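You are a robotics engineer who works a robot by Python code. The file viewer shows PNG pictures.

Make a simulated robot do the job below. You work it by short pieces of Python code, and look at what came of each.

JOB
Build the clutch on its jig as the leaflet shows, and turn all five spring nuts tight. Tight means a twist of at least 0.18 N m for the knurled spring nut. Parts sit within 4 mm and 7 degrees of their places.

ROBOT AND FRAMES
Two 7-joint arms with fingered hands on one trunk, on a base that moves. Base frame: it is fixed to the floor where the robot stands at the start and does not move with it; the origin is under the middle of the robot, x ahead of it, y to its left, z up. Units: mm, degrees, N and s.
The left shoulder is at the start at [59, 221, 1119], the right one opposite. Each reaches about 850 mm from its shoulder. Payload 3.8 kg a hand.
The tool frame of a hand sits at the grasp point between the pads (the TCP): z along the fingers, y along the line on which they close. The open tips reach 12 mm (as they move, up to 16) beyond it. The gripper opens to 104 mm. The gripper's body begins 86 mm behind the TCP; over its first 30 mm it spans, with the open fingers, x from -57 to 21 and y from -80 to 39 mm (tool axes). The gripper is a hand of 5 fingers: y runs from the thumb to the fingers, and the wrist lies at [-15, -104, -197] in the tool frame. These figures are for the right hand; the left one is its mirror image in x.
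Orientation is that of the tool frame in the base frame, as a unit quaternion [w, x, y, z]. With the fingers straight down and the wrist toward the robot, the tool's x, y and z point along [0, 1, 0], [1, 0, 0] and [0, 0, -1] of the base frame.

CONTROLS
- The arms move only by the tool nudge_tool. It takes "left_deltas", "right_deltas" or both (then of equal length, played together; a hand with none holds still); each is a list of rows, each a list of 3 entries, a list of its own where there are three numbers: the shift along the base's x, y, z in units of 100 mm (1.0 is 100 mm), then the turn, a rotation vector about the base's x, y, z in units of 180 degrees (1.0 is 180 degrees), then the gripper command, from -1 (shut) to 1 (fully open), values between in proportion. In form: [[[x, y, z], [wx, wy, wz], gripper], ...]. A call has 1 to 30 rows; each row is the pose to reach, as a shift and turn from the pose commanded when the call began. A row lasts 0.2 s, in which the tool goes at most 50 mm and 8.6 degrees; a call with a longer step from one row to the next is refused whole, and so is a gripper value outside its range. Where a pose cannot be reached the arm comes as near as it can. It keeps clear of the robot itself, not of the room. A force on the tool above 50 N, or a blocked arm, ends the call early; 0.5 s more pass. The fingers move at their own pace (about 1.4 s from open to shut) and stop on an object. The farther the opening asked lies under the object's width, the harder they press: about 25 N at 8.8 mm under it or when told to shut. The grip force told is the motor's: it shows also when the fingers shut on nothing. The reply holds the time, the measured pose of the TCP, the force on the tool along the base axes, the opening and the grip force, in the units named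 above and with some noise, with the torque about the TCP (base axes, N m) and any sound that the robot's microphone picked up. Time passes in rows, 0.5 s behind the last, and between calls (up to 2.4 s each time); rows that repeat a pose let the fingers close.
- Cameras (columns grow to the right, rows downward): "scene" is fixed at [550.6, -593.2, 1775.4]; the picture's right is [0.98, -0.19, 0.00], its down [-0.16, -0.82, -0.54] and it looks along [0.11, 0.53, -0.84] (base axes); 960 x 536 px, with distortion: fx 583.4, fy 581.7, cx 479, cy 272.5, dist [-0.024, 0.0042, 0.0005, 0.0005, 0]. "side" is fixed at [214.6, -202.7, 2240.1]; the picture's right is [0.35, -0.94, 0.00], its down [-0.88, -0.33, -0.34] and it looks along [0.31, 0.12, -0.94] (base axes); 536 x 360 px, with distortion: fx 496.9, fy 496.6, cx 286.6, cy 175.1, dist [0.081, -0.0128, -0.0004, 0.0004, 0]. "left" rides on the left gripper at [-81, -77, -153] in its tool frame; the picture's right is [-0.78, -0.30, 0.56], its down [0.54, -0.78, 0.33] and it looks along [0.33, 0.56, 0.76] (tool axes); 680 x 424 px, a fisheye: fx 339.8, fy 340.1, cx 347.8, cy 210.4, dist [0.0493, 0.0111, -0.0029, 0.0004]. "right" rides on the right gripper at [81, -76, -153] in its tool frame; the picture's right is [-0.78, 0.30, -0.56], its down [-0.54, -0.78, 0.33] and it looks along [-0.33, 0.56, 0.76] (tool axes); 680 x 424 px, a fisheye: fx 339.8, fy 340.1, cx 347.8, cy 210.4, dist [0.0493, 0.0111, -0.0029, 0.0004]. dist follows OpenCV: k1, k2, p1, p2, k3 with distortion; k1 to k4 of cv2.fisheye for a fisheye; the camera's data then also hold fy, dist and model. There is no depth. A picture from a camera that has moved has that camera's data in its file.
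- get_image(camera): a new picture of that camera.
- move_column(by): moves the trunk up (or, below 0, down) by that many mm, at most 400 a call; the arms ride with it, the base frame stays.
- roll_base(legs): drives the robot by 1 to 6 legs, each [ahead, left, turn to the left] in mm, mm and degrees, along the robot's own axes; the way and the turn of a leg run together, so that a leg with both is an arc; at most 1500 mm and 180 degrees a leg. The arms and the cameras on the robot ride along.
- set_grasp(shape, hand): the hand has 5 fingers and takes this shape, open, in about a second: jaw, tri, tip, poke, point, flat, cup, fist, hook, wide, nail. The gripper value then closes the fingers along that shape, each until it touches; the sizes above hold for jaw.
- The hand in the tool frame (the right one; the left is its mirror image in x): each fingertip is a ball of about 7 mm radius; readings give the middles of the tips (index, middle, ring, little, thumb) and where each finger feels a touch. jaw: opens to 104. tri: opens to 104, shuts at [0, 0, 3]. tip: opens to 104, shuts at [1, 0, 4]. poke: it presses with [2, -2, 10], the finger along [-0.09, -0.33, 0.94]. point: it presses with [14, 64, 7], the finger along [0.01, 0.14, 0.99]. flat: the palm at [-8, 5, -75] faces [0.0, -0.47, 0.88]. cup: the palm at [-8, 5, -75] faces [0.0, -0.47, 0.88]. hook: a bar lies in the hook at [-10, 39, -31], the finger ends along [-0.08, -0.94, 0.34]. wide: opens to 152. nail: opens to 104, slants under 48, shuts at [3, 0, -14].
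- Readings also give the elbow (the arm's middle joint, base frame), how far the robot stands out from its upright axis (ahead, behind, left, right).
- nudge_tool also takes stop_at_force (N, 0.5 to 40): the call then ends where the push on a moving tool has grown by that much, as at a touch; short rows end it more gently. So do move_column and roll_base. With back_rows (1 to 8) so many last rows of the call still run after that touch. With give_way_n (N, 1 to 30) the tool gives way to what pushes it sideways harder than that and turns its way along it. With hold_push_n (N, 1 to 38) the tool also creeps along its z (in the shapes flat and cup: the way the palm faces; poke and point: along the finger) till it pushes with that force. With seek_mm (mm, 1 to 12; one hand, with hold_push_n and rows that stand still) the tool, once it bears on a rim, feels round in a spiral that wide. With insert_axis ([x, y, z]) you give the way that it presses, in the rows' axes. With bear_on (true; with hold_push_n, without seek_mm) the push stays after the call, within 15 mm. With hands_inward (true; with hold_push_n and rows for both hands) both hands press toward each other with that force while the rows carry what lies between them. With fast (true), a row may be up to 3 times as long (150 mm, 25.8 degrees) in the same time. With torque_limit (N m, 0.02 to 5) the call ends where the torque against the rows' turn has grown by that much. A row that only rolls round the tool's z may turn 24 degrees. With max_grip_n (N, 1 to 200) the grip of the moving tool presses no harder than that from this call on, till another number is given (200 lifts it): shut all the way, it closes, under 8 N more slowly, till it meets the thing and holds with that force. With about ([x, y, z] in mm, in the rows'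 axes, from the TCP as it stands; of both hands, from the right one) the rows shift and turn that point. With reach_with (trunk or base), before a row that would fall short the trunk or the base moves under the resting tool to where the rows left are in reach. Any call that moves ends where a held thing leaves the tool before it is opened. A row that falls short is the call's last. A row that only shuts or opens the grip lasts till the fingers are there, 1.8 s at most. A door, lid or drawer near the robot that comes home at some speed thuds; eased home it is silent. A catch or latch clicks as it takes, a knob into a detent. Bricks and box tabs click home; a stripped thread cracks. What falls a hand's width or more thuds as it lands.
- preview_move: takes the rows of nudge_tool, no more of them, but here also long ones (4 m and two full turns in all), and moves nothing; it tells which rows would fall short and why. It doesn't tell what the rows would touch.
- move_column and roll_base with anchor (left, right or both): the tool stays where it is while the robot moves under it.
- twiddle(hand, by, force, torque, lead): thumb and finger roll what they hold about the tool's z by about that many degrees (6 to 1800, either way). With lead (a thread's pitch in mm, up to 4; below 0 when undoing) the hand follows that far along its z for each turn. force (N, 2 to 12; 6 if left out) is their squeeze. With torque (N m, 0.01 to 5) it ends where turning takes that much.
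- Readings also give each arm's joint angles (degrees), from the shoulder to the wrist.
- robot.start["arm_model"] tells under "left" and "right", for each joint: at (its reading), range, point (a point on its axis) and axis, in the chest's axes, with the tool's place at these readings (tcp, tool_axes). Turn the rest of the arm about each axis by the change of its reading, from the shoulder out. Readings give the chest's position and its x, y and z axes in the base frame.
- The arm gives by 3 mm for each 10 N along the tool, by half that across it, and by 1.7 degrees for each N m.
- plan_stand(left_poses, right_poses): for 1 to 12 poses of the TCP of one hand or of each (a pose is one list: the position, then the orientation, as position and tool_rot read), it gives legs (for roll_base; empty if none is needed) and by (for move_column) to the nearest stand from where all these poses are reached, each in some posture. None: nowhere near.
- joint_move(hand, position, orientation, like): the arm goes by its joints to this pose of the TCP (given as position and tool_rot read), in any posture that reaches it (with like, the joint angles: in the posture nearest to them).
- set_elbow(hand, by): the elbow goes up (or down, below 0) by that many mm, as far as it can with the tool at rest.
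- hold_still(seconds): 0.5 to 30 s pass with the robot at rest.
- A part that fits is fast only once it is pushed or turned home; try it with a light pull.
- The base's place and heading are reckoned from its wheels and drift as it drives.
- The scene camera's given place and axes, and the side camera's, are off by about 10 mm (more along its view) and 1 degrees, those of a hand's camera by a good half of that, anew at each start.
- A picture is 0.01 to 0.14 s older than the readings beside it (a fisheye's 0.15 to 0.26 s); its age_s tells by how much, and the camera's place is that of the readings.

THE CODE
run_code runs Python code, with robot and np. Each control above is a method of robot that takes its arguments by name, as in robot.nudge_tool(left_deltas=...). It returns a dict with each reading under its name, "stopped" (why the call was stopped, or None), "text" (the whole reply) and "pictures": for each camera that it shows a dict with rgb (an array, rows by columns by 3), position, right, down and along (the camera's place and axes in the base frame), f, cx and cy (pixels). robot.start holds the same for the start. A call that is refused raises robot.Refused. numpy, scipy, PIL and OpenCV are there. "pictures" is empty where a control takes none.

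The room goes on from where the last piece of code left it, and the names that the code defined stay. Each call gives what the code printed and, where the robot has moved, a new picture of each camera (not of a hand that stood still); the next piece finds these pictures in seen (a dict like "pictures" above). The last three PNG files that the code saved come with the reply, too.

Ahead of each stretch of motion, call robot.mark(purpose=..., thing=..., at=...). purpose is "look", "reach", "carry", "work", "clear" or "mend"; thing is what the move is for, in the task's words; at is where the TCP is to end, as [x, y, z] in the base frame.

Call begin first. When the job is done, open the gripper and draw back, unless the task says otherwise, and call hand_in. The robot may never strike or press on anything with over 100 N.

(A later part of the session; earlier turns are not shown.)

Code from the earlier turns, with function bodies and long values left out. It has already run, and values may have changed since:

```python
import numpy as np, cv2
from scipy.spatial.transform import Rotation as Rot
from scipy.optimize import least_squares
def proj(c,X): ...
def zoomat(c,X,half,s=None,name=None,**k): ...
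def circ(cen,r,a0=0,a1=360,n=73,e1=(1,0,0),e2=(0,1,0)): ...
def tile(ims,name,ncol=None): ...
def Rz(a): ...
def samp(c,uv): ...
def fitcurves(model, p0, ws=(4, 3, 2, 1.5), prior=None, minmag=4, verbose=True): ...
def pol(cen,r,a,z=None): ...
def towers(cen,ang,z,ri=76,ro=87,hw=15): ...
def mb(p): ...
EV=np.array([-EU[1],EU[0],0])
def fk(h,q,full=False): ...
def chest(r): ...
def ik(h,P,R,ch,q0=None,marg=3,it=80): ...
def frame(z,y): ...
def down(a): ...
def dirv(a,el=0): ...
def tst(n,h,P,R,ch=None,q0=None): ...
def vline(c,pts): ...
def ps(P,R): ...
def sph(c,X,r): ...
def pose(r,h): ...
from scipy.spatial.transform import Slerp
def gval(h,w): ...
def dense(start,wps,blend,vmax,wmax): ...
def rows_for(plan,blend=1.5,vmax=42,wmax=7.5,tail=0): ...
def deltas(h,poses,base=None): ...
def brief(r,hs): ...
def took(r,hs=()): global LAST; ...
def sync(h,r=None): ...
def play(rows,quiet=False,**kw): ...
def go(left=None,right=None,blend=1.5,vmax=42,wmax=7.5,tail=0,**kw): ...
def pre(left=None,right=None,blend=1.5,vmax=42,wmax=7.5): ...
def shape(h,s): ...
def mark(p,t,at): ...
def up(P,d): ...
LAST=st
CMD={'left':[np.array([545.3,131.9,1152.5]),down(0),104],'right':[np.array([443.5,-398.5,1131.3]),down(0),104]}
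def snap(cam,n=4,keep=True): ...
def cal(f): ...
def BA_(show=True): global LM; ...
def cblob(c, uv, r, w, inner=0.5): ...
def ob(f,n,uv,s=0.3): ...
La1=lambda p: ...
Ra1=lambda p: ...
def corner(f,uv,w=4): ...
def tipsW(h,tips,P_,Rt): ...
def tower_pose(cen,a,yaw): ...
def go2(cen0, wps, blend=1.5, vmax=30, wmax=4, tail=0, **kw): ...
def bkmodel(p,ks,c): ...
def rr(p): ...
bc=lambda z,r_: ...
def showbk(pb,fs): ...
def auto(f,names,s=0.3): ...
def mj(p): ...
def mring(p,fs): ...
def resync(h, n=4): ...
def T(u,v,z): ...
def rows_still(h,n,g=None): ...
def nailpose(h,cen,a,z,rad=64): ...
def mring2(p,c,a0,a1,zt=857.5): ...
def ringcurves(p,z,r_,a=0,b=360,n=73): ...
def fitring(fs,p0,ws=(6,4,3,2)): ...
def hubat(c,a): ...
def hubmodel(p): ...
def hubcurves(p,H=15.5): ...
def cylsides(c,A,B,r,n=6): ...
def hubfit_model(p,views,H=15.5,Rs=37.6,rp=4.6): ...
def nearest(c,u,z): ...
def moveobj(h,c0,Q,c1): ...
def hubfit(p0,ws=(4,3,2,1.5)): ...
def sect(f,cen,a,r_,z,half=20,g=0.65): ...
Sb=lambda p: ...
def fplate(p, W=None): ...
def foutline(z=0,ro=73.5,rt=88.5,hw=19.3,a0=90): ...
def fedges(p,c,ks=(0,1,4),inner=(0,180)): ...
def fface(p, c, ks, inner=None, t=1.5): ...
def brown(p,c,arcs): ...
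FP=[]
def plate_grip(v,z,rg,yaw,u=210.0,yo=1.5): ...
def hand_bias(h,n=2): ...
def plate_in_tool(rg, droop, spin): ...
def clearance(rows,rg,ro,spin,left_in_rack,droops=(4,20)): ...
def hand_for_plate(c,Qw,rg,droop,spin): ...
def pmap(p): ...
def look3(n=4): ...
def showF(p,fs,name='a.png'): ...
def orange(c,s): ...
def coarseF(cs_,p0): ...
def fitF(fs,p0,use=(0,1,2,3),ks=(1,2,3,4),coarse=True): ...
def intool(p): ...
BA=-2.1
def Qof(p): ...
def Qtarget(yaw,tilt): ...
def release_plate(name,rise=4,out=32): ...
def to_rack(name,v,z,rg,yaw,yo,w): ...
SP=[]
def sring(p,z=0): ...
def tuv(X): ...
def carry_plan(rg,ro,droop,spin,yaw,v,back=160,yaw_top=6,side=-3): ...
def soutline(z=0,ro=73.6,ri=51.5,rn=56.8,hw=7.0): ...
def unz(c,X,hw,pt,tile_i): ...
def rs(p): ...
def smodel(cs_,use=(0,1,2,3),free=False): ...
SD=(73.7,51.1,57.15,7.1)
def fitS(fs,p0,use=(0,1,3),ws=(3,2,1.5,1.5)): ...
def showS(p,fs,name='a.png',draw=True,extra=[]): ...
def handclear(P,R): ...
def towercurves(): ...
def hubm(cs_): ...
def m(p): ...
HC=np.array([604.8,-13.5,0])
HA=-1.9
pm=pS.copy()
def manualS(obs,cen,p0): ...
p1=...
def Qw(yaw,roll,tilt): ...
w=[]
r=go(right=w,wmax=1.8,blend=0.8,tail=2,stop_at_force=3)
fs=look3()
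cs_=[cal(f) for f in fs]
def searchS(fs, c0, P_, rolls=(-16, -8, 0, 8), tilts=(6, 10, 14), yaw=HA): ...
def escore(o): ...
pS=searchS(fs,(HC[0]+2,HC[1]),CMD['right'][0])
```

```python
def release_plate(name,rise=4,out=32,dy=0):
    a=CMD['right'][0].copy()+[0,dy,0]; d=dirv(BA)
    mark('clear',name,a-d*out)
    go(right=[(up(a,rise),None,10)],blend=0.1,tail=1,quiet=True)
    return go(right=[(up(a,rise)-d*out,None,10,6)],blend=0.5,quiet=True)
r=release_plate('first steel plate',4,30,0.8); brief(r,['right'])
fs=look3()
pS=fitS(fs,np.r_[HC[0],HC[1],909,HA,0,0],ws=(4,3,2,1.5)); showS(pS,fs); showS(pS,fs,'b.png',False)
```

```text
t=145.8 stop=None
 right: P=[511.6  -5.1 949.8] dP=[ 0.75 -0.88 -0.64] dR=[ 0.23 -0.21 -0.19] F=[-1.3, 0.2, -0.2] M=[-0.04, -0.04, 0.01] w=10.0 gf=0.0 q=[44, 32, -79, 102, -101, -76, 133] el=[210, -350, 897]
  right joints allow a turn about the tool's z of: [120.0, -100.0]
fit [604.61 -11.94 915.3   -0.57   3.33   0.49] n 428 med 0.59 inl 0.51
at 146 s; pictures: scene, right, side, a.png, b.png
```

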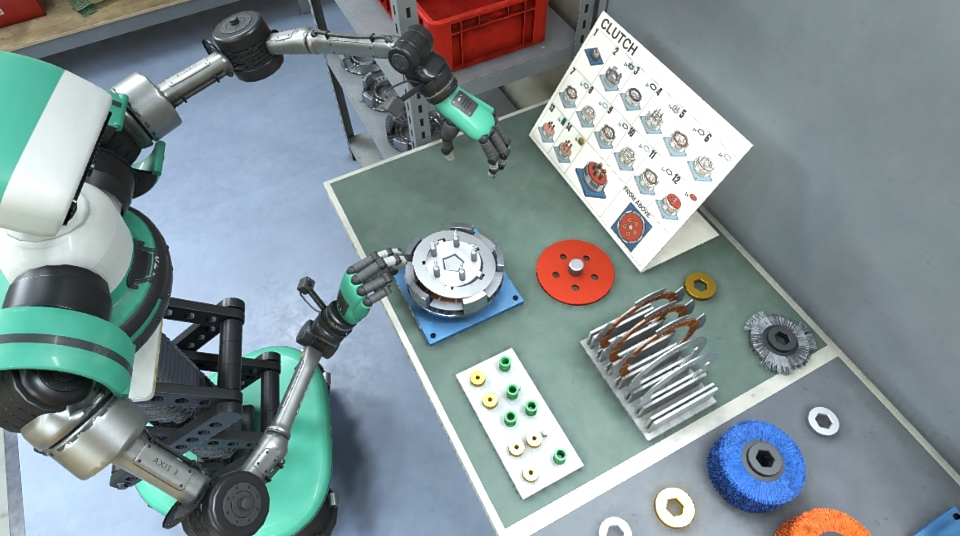

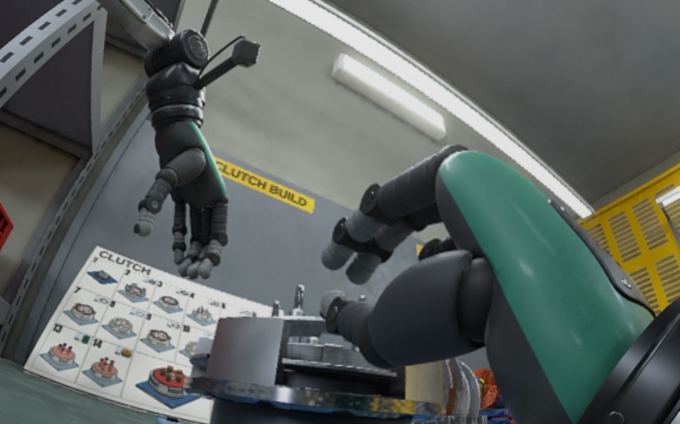

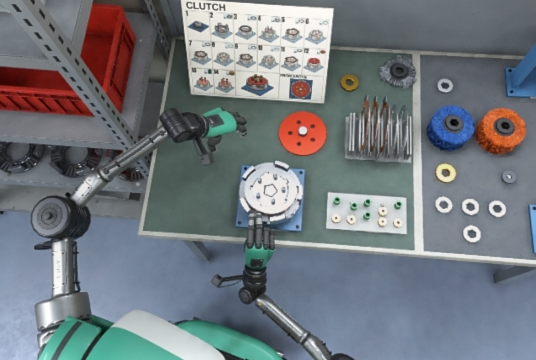

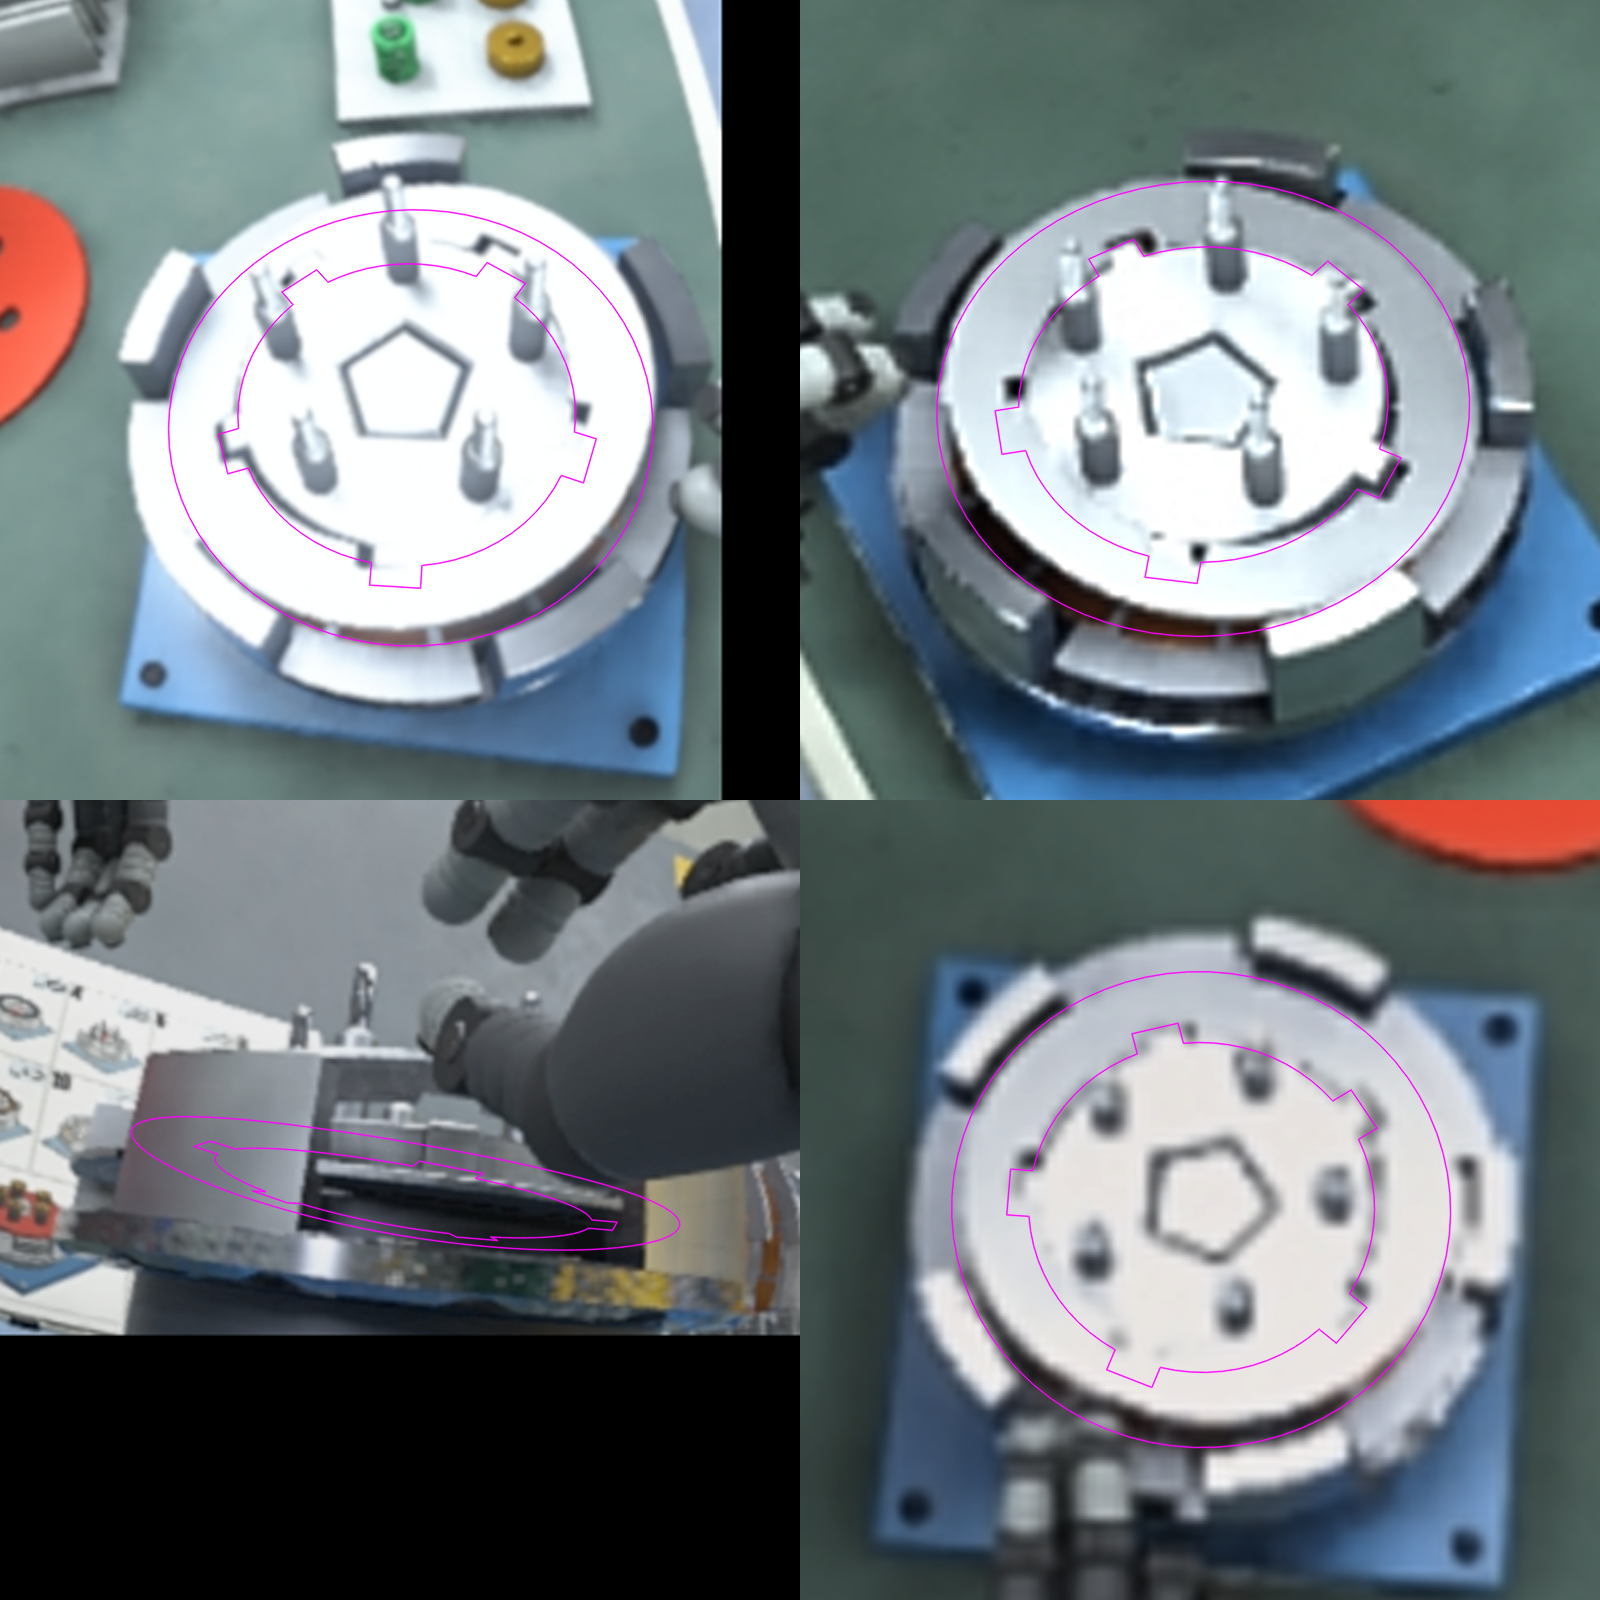

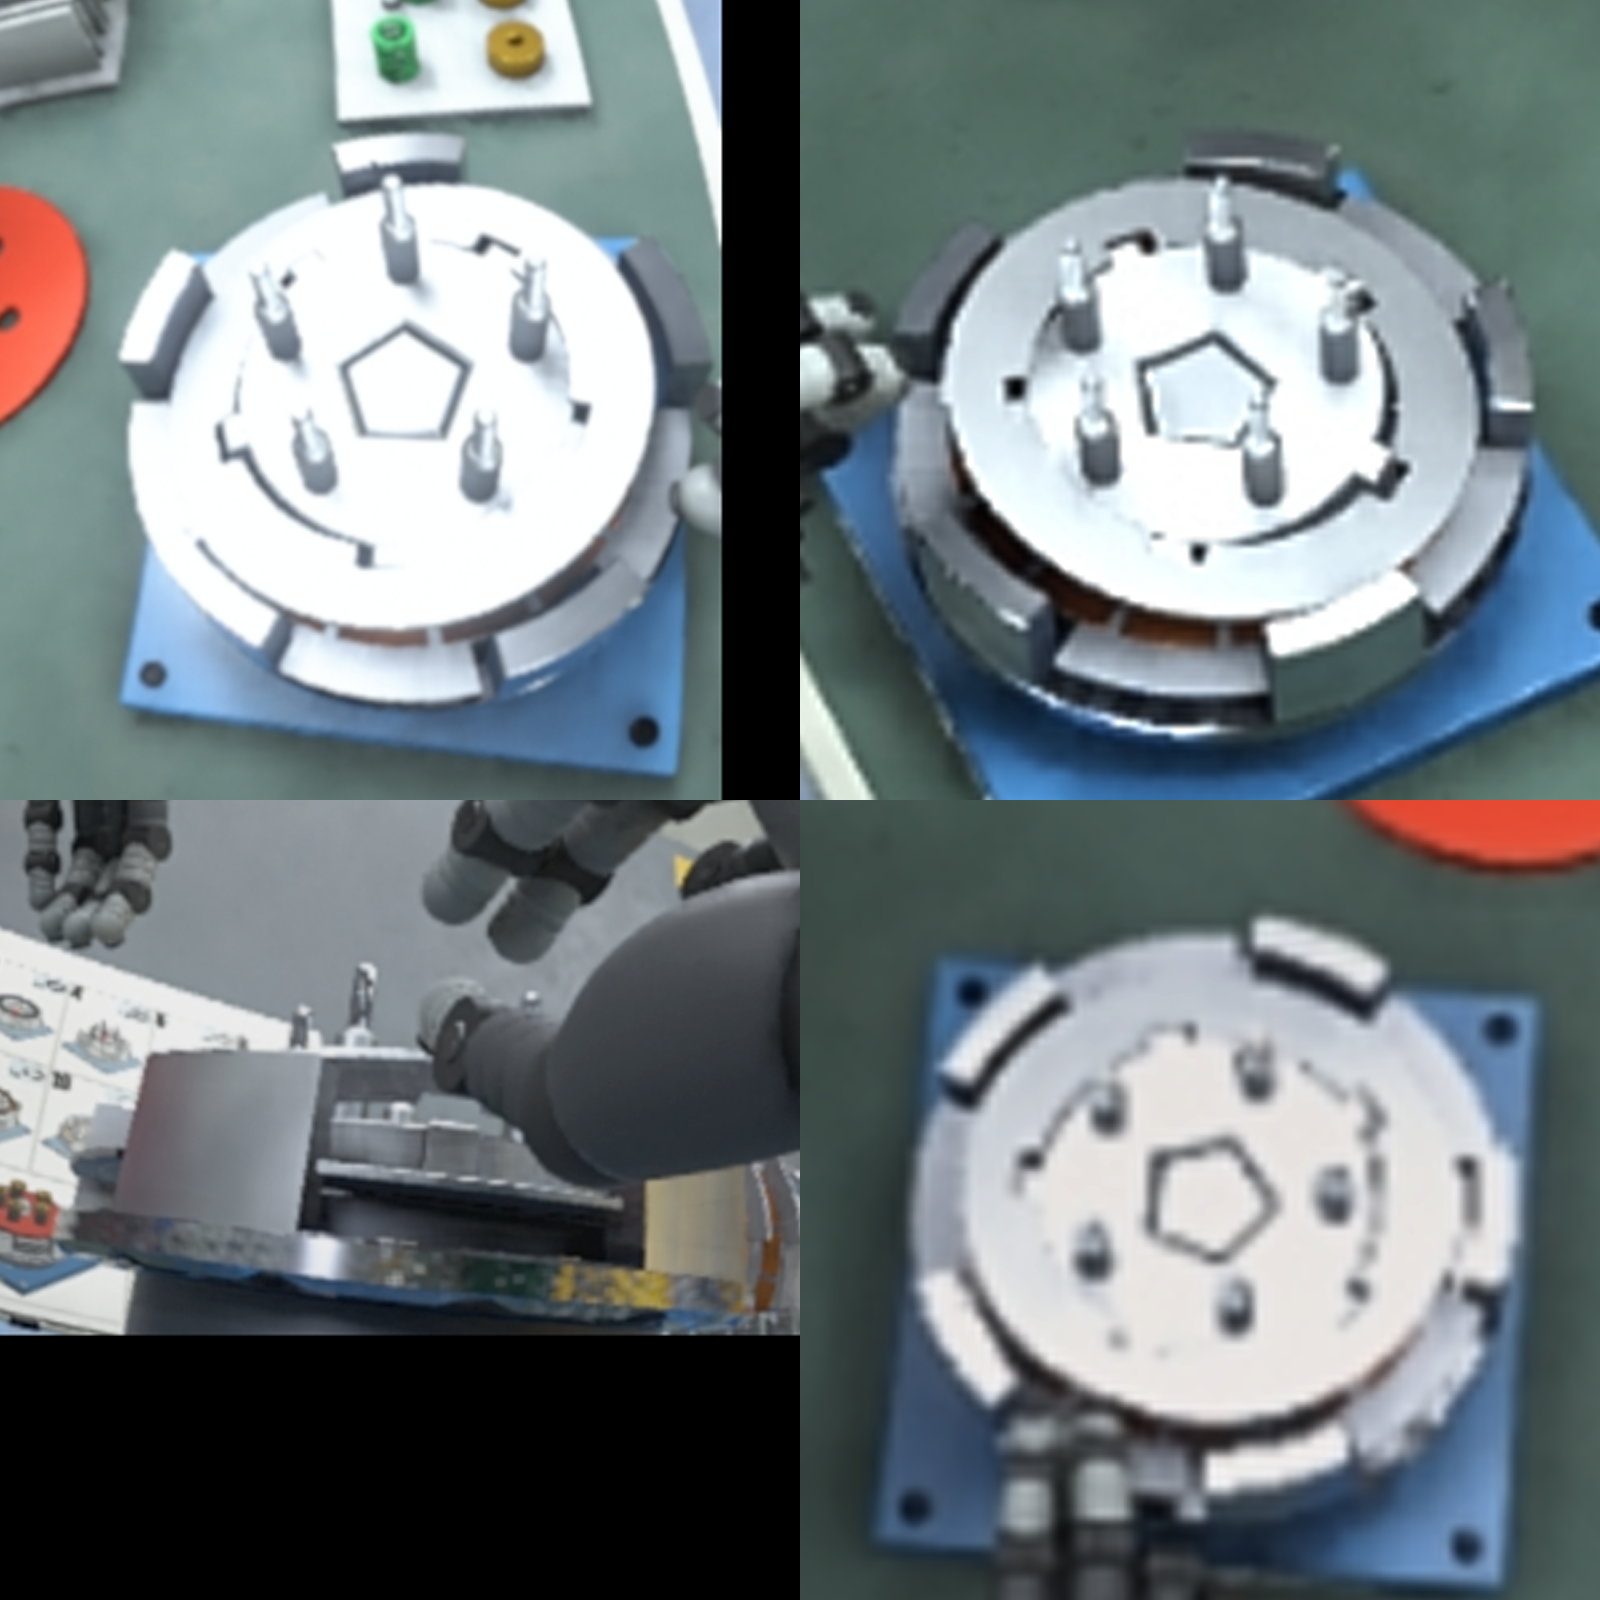

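```python
pS=searchS(fs,(HC[0]+1,HC[1]),np.array([0,0,930.]),rolls=(-3,0,3),tilts=(7,9))
def lugcurves(z=922.9,hw=5.75,rl=55.3):
    return [(soutline(0,73,50,rl,hw)@Rz(HA).T+up(HC,z),1)]
W=pmap(pS); cv=[(W(soutline(0,*SD)),0),(W(circ([0,0,0],SD[0])),0)]+lugcurves()
tile([zoomat(cal(f),pS[:3],hw,400/hw,curves=cv,gamma=g) for f,hw,g in zip(fs[:2],(100,42),(2.0,2.0))]+[zoomat(cal(f),pS[:3],hw,400/hw,gamma=g) for f,hw,g in zip(fs[:2],(100,42),(3.0,3.0))],'a.png',2)
for k in range(5):
    a=36+72*k; n=W(pol([0,0,0],54,a))[0]-HC; e=dirv(HA+a); t=dirv(HA+a+90); print(a,'rad',round(n@e-54,2),'tan',round(n@t,2),'z',round(n[2],1))
```

```text
0.698 [607.61 -14.11 922.31  -2.05   0.1    9.93]
0.698 [607.61 -14.11 922.31  -2.05   0.1    9.93]
0.698 [607.61 -14.11 922.31  -2.05   0.1    9.93]
36 rad 1.44 tan -1.85 z 914.6
108 rad -1.43 tan -2.9 z 925.0
180 rad -3.64 tan 0.36 z 931.6
252 rad -0.47 tan 2.96 z 925.4
324 rad 2.08 tan 0.71 z 914.9
at 146 s; pictures: a.png
```

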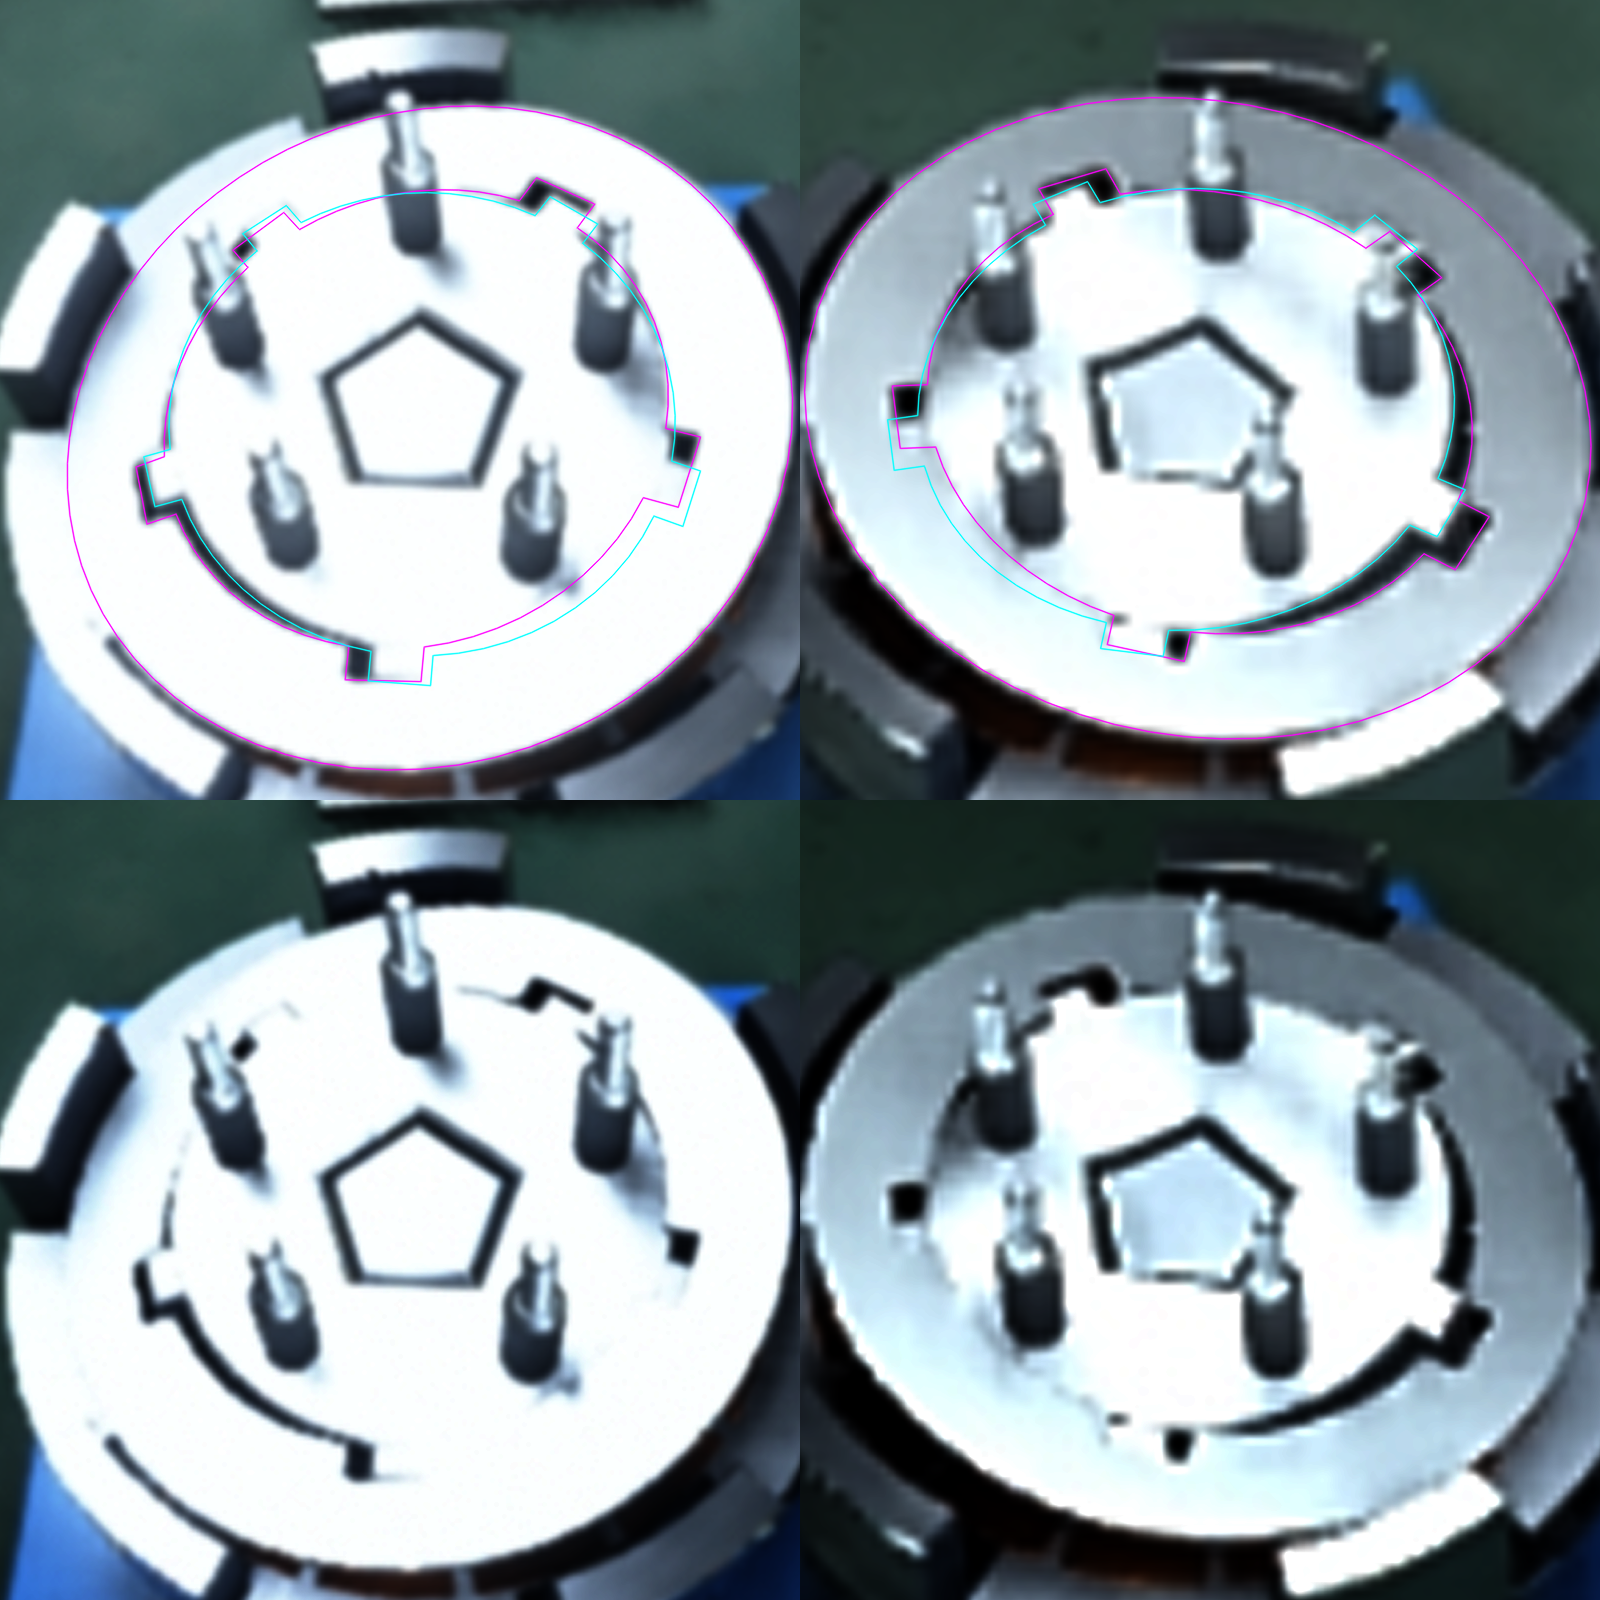

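```python
def press_pose(pt,yaw=10,pitch=-55):
    # thumb ball's bottom at pt
    R=frame(dirv(yaw,pitch),[0,0,1]); return up(pt,7)-R@np.array([0,-7.3,2.5]),R
CMD['right'][0]=CMD['right'][0]+np.array([0.3,-0.4,-0.4])
pt=np.array([543.5,-11.6,939.5]); Pn,Rn=press_pose(pt)
a=CMD['right'][0].copy(); Rm=Slerp([0,1],Rot.from_matrix([CMD['right'][1],Rn]))(0.75).as_matrix()
wps=[(up(Pn,10)-dirv(0)*10,Rm,0,12),(Pn,Rn,0,6)]
rows=rows_for({'right':wps},wmax=7.5)['right']
for P_,R_,g in rows: print(P_.round(), (P_+R_@[0,-7.3,2.5]).round(), (P_+R_@[0,-25,-22]).round(), round(g))
pre(right=wps); print(handclear(Pn,Rn))
```

```text
[512.  -5. 951.] [515.  -3. 944.] [493.  -7. 924.] 10
[516.  -6. 952.] [518.  -4. 945.] [493.  -9. 928.] 8
[520.  -7. 954.] [521.  -5. 947.] [495. -11. 932.] 7
[524.  -8. 956.] [524.  -6. 948.] [496. -12. 937.] 5
[528.  -8. 958.] [527.  -8. 950.] [498. -14. 943.] 4
[532.  -9. 960.] [530.  -9. 952.] [501. -15. 948.] 2
[535. -10. 961.] [533. -10. 954.] [504. -16. 954.] 1
[539. -11. 961.] [536. -11. 954.] [507. -17. 957.] 0
[543. -11. 957.] [540. -11. 951.] [511. -17. 957.] 0
[547. -11. 954.] [542. -12. 948.] [514. -17. 957.] 0
[548. -11. 953.] [544. -12. 946.] [515. -17. 956.] 0
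11 rows: every row is in reach
right fingertips at the last pose, as now bent (base frame): [[558.0, -1.0, 956.0], [561.0, -18.0, 956.0], [514.0, -42.0, 995.0], [511.0, -55.0, 1000.0], [539.0, -13.0, 943.0]]
{'cam': (194, 174), 'cam2': (211, 204), 'wrist': (237, 208), 'flange': (207, 164), 'thumb': (122, 63), 'hand': (184, 109), 'ring': (152, 77), 'little': (156, 82)}
at 146 s; pictures: scene, side
```

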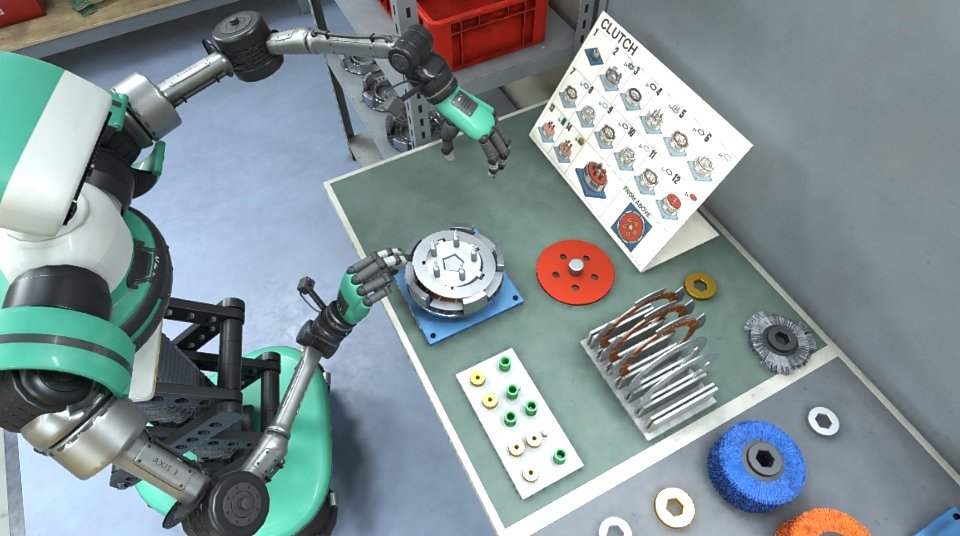

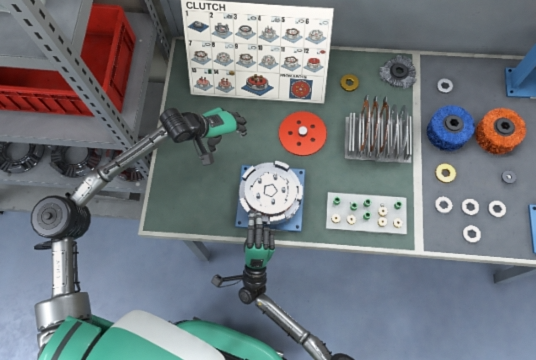

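```python
mark('mend','first steel plate',press_pose(np.array([538,-11.6,924.5]))[0])
go(right=wps,quiet=True)
r=go(right=[(Pn+[-1.5,0,-17],None,0,3.5)],blend=0.3,stop_at_force=2.5)
print(r['right_fingertips'])
fs=look3()
pS=searchS(fs,(HC[0]+2,HC[1]),np.array([0,0,924.]),rolls=(0,),tilts=(0,3,-3)); showS(pS,fs)
```

```text
t=150.2 stop=None
 right: P=[546.1 -13.4 934.1] dP=[-0.38 -2.59 -1.63] dR=[ 0.02 -0.12 -0.04] F=[-0.9, -0.4, -0.1] M=[0.02, 0.01, 0.0] w=0.1 gf=24.9 q=[58, 35, -64, 125, -5, -75, 65] el=[259, -363, 950]
  right joints allow a turn about the tool's z of: [80.0, -260.0]
[[7.0, 0.7, 3.2], [-10.9, -7.4, -1.8], [-24.5, -5.1, -63.7], [-37.6, -6.2, -69.9], [-1.4, 12.1, -3.7]]
0.556 [605.2  -14.03 918.2   -2.97  -3.69   7.91]
0.494 [606.06 -14.16 925.22  -1.6    1.    -1.65]
0.467 [606.38 -14.14 925.7   -1.46   1.42  -5.05]
at 151 s; pictures: scene, right, side, a.png
```

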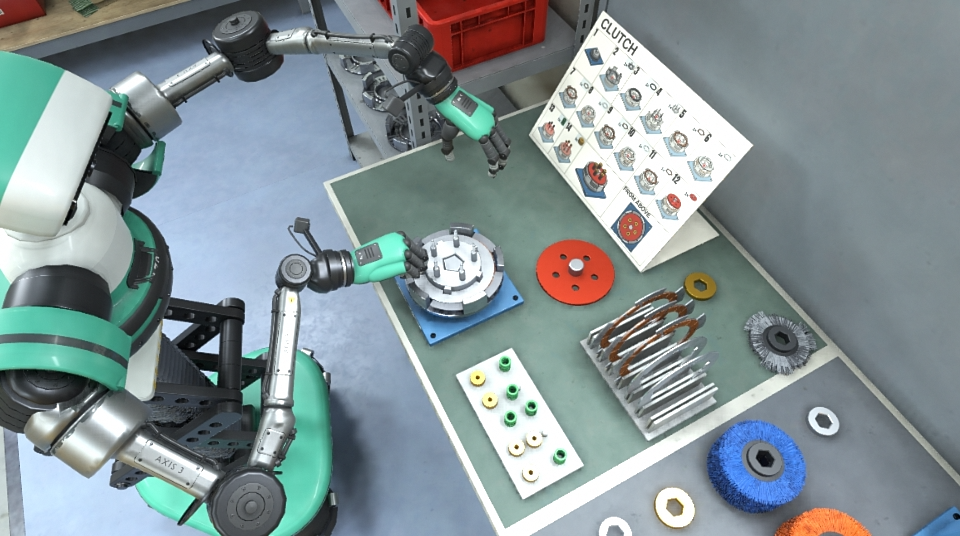

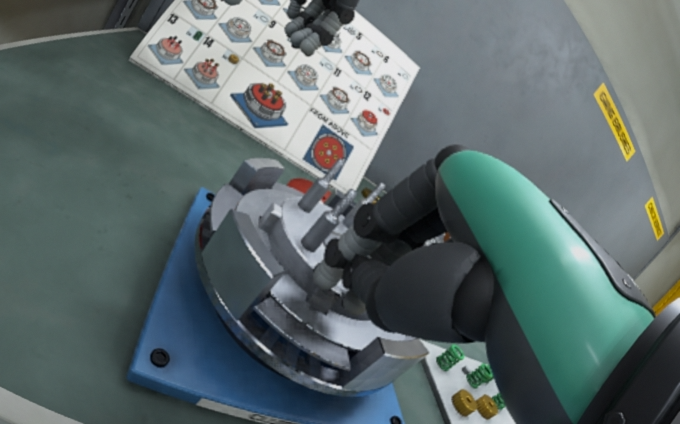

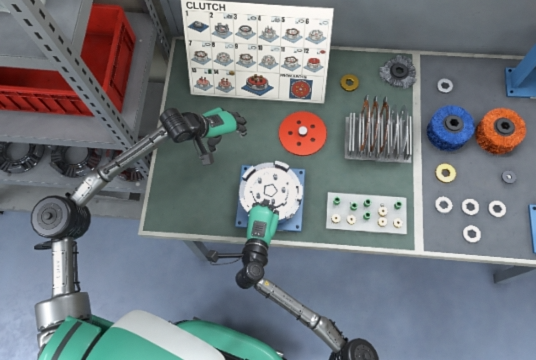

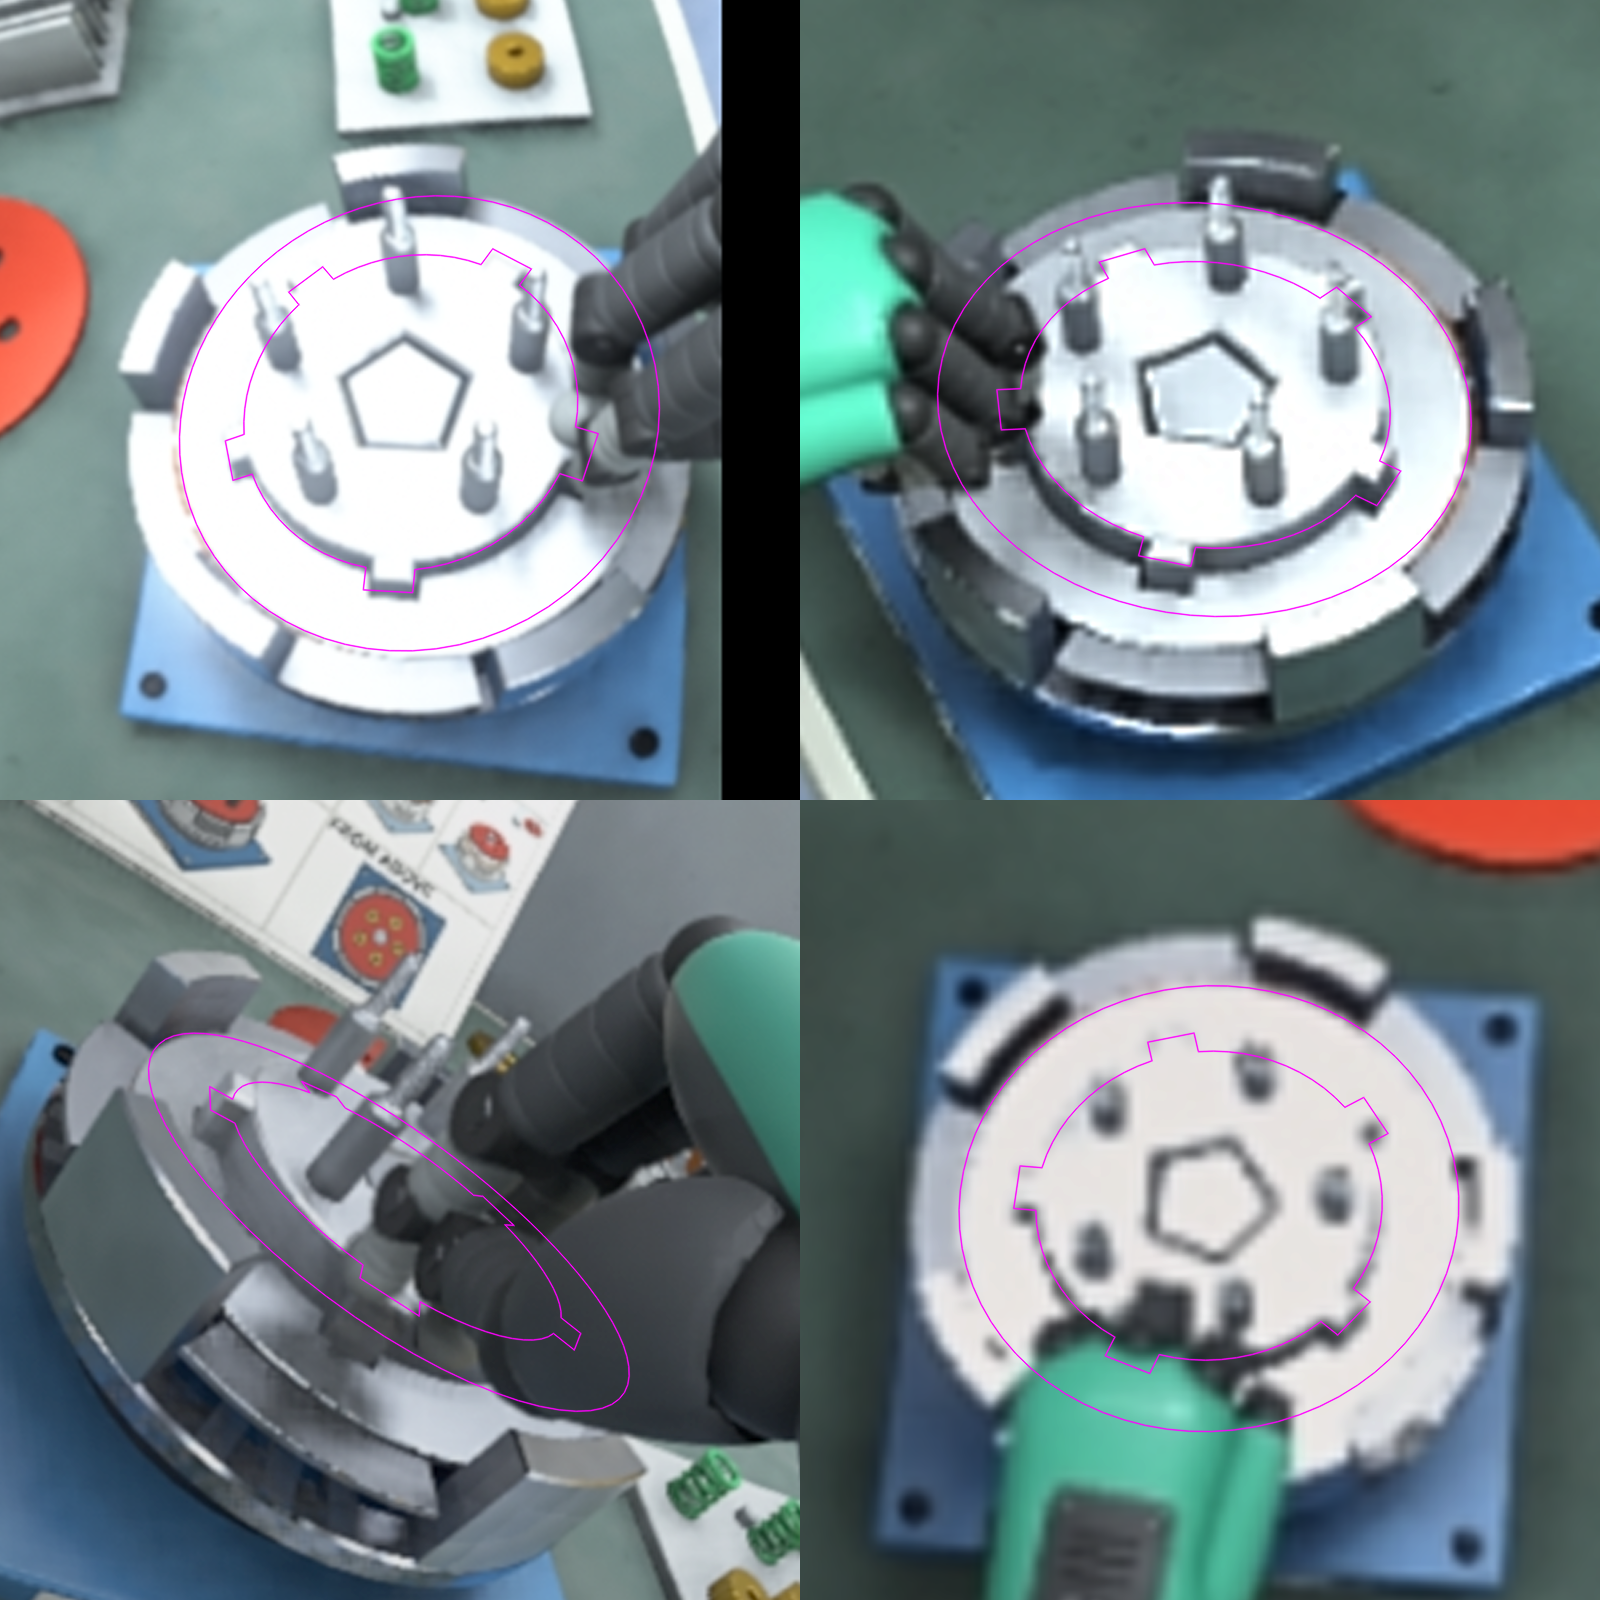

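```python
pS=fitS(fs,np.r_[HC[0],HC[1],909.5,HA,0,0],use=(0,1,2,3),ws=(2,1.5,1.5))
W=pmap(pS); cv=[(W(soutline(0,*SD)),0),(W(circ([0,0,0],SD[0])),0)]
ims=[zoomat(cal(f),pS[:3],hw,400/hw,curves=cv,gamma=g) for f,hw,g in zip(fs[:3],(130,52,150),(2.0,2.0,1.0))]
def fcurves(p): 
    W=fplate(p); return [(W(foutline(0,73.5,88.7,19.45,90)),0),(W(circ([0,0,0],58.3)),1)]
ims.append(zoomat(cal(fs[1]),T(200,-300,940),90,400/90,curves=sum([fcurves(p) for p in FP[1:]],[])+sum([sring(p) for p in SP[:2]],[])))
tile(ims,'a.png',2)
Pg,Rg,dg=plate_grip(-254.0,939.4,80.5,10); a=CMD['right'][0].copy()
Rm=Slerp([0,1],Rot.from_matrix([CMD['right'][1],Rg]))
wps=[(up(a,14)-dirv(BA)*10,None,3,14),(up(a,52)-dirv(BA)*22-EV*35,Rm(0.2).as_matrix(),12,35),(T(10,-254+15,1000),Rg,12),(Pg-dg*45,None,12,28),(Pg-dg*24,None,12,10)]
rows=rows_for({'right':wps})['right']; print(len(rows),clearance(rows,0,1,0,[],(0,))); pre(right=wps);
```

```text
fit [604.25 -14.36 909.33  -2.99  -0.1   -0.38] n 573 med 0.36 inl 0.7
21 {'studs': 13.7, 'towers': 10.8, 'low': 936.8, 'cam': 164.3, 'wrist': 96.2, 'flange': 118.0, 'thumb': 56.6, 'hand': 76.2}
21 rows: every row is in reach
right fingertips at the last pose, as now bent (base frame): [[784.0, -224.0, 979.0], [774.0, -220.0, 963.0], [711.0, -230.0, 968.0], [702.0, -229.0, 958.0], [778.0, -240.0, 974.0]]
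at 152 s; pictures: scene, side, a.png
```

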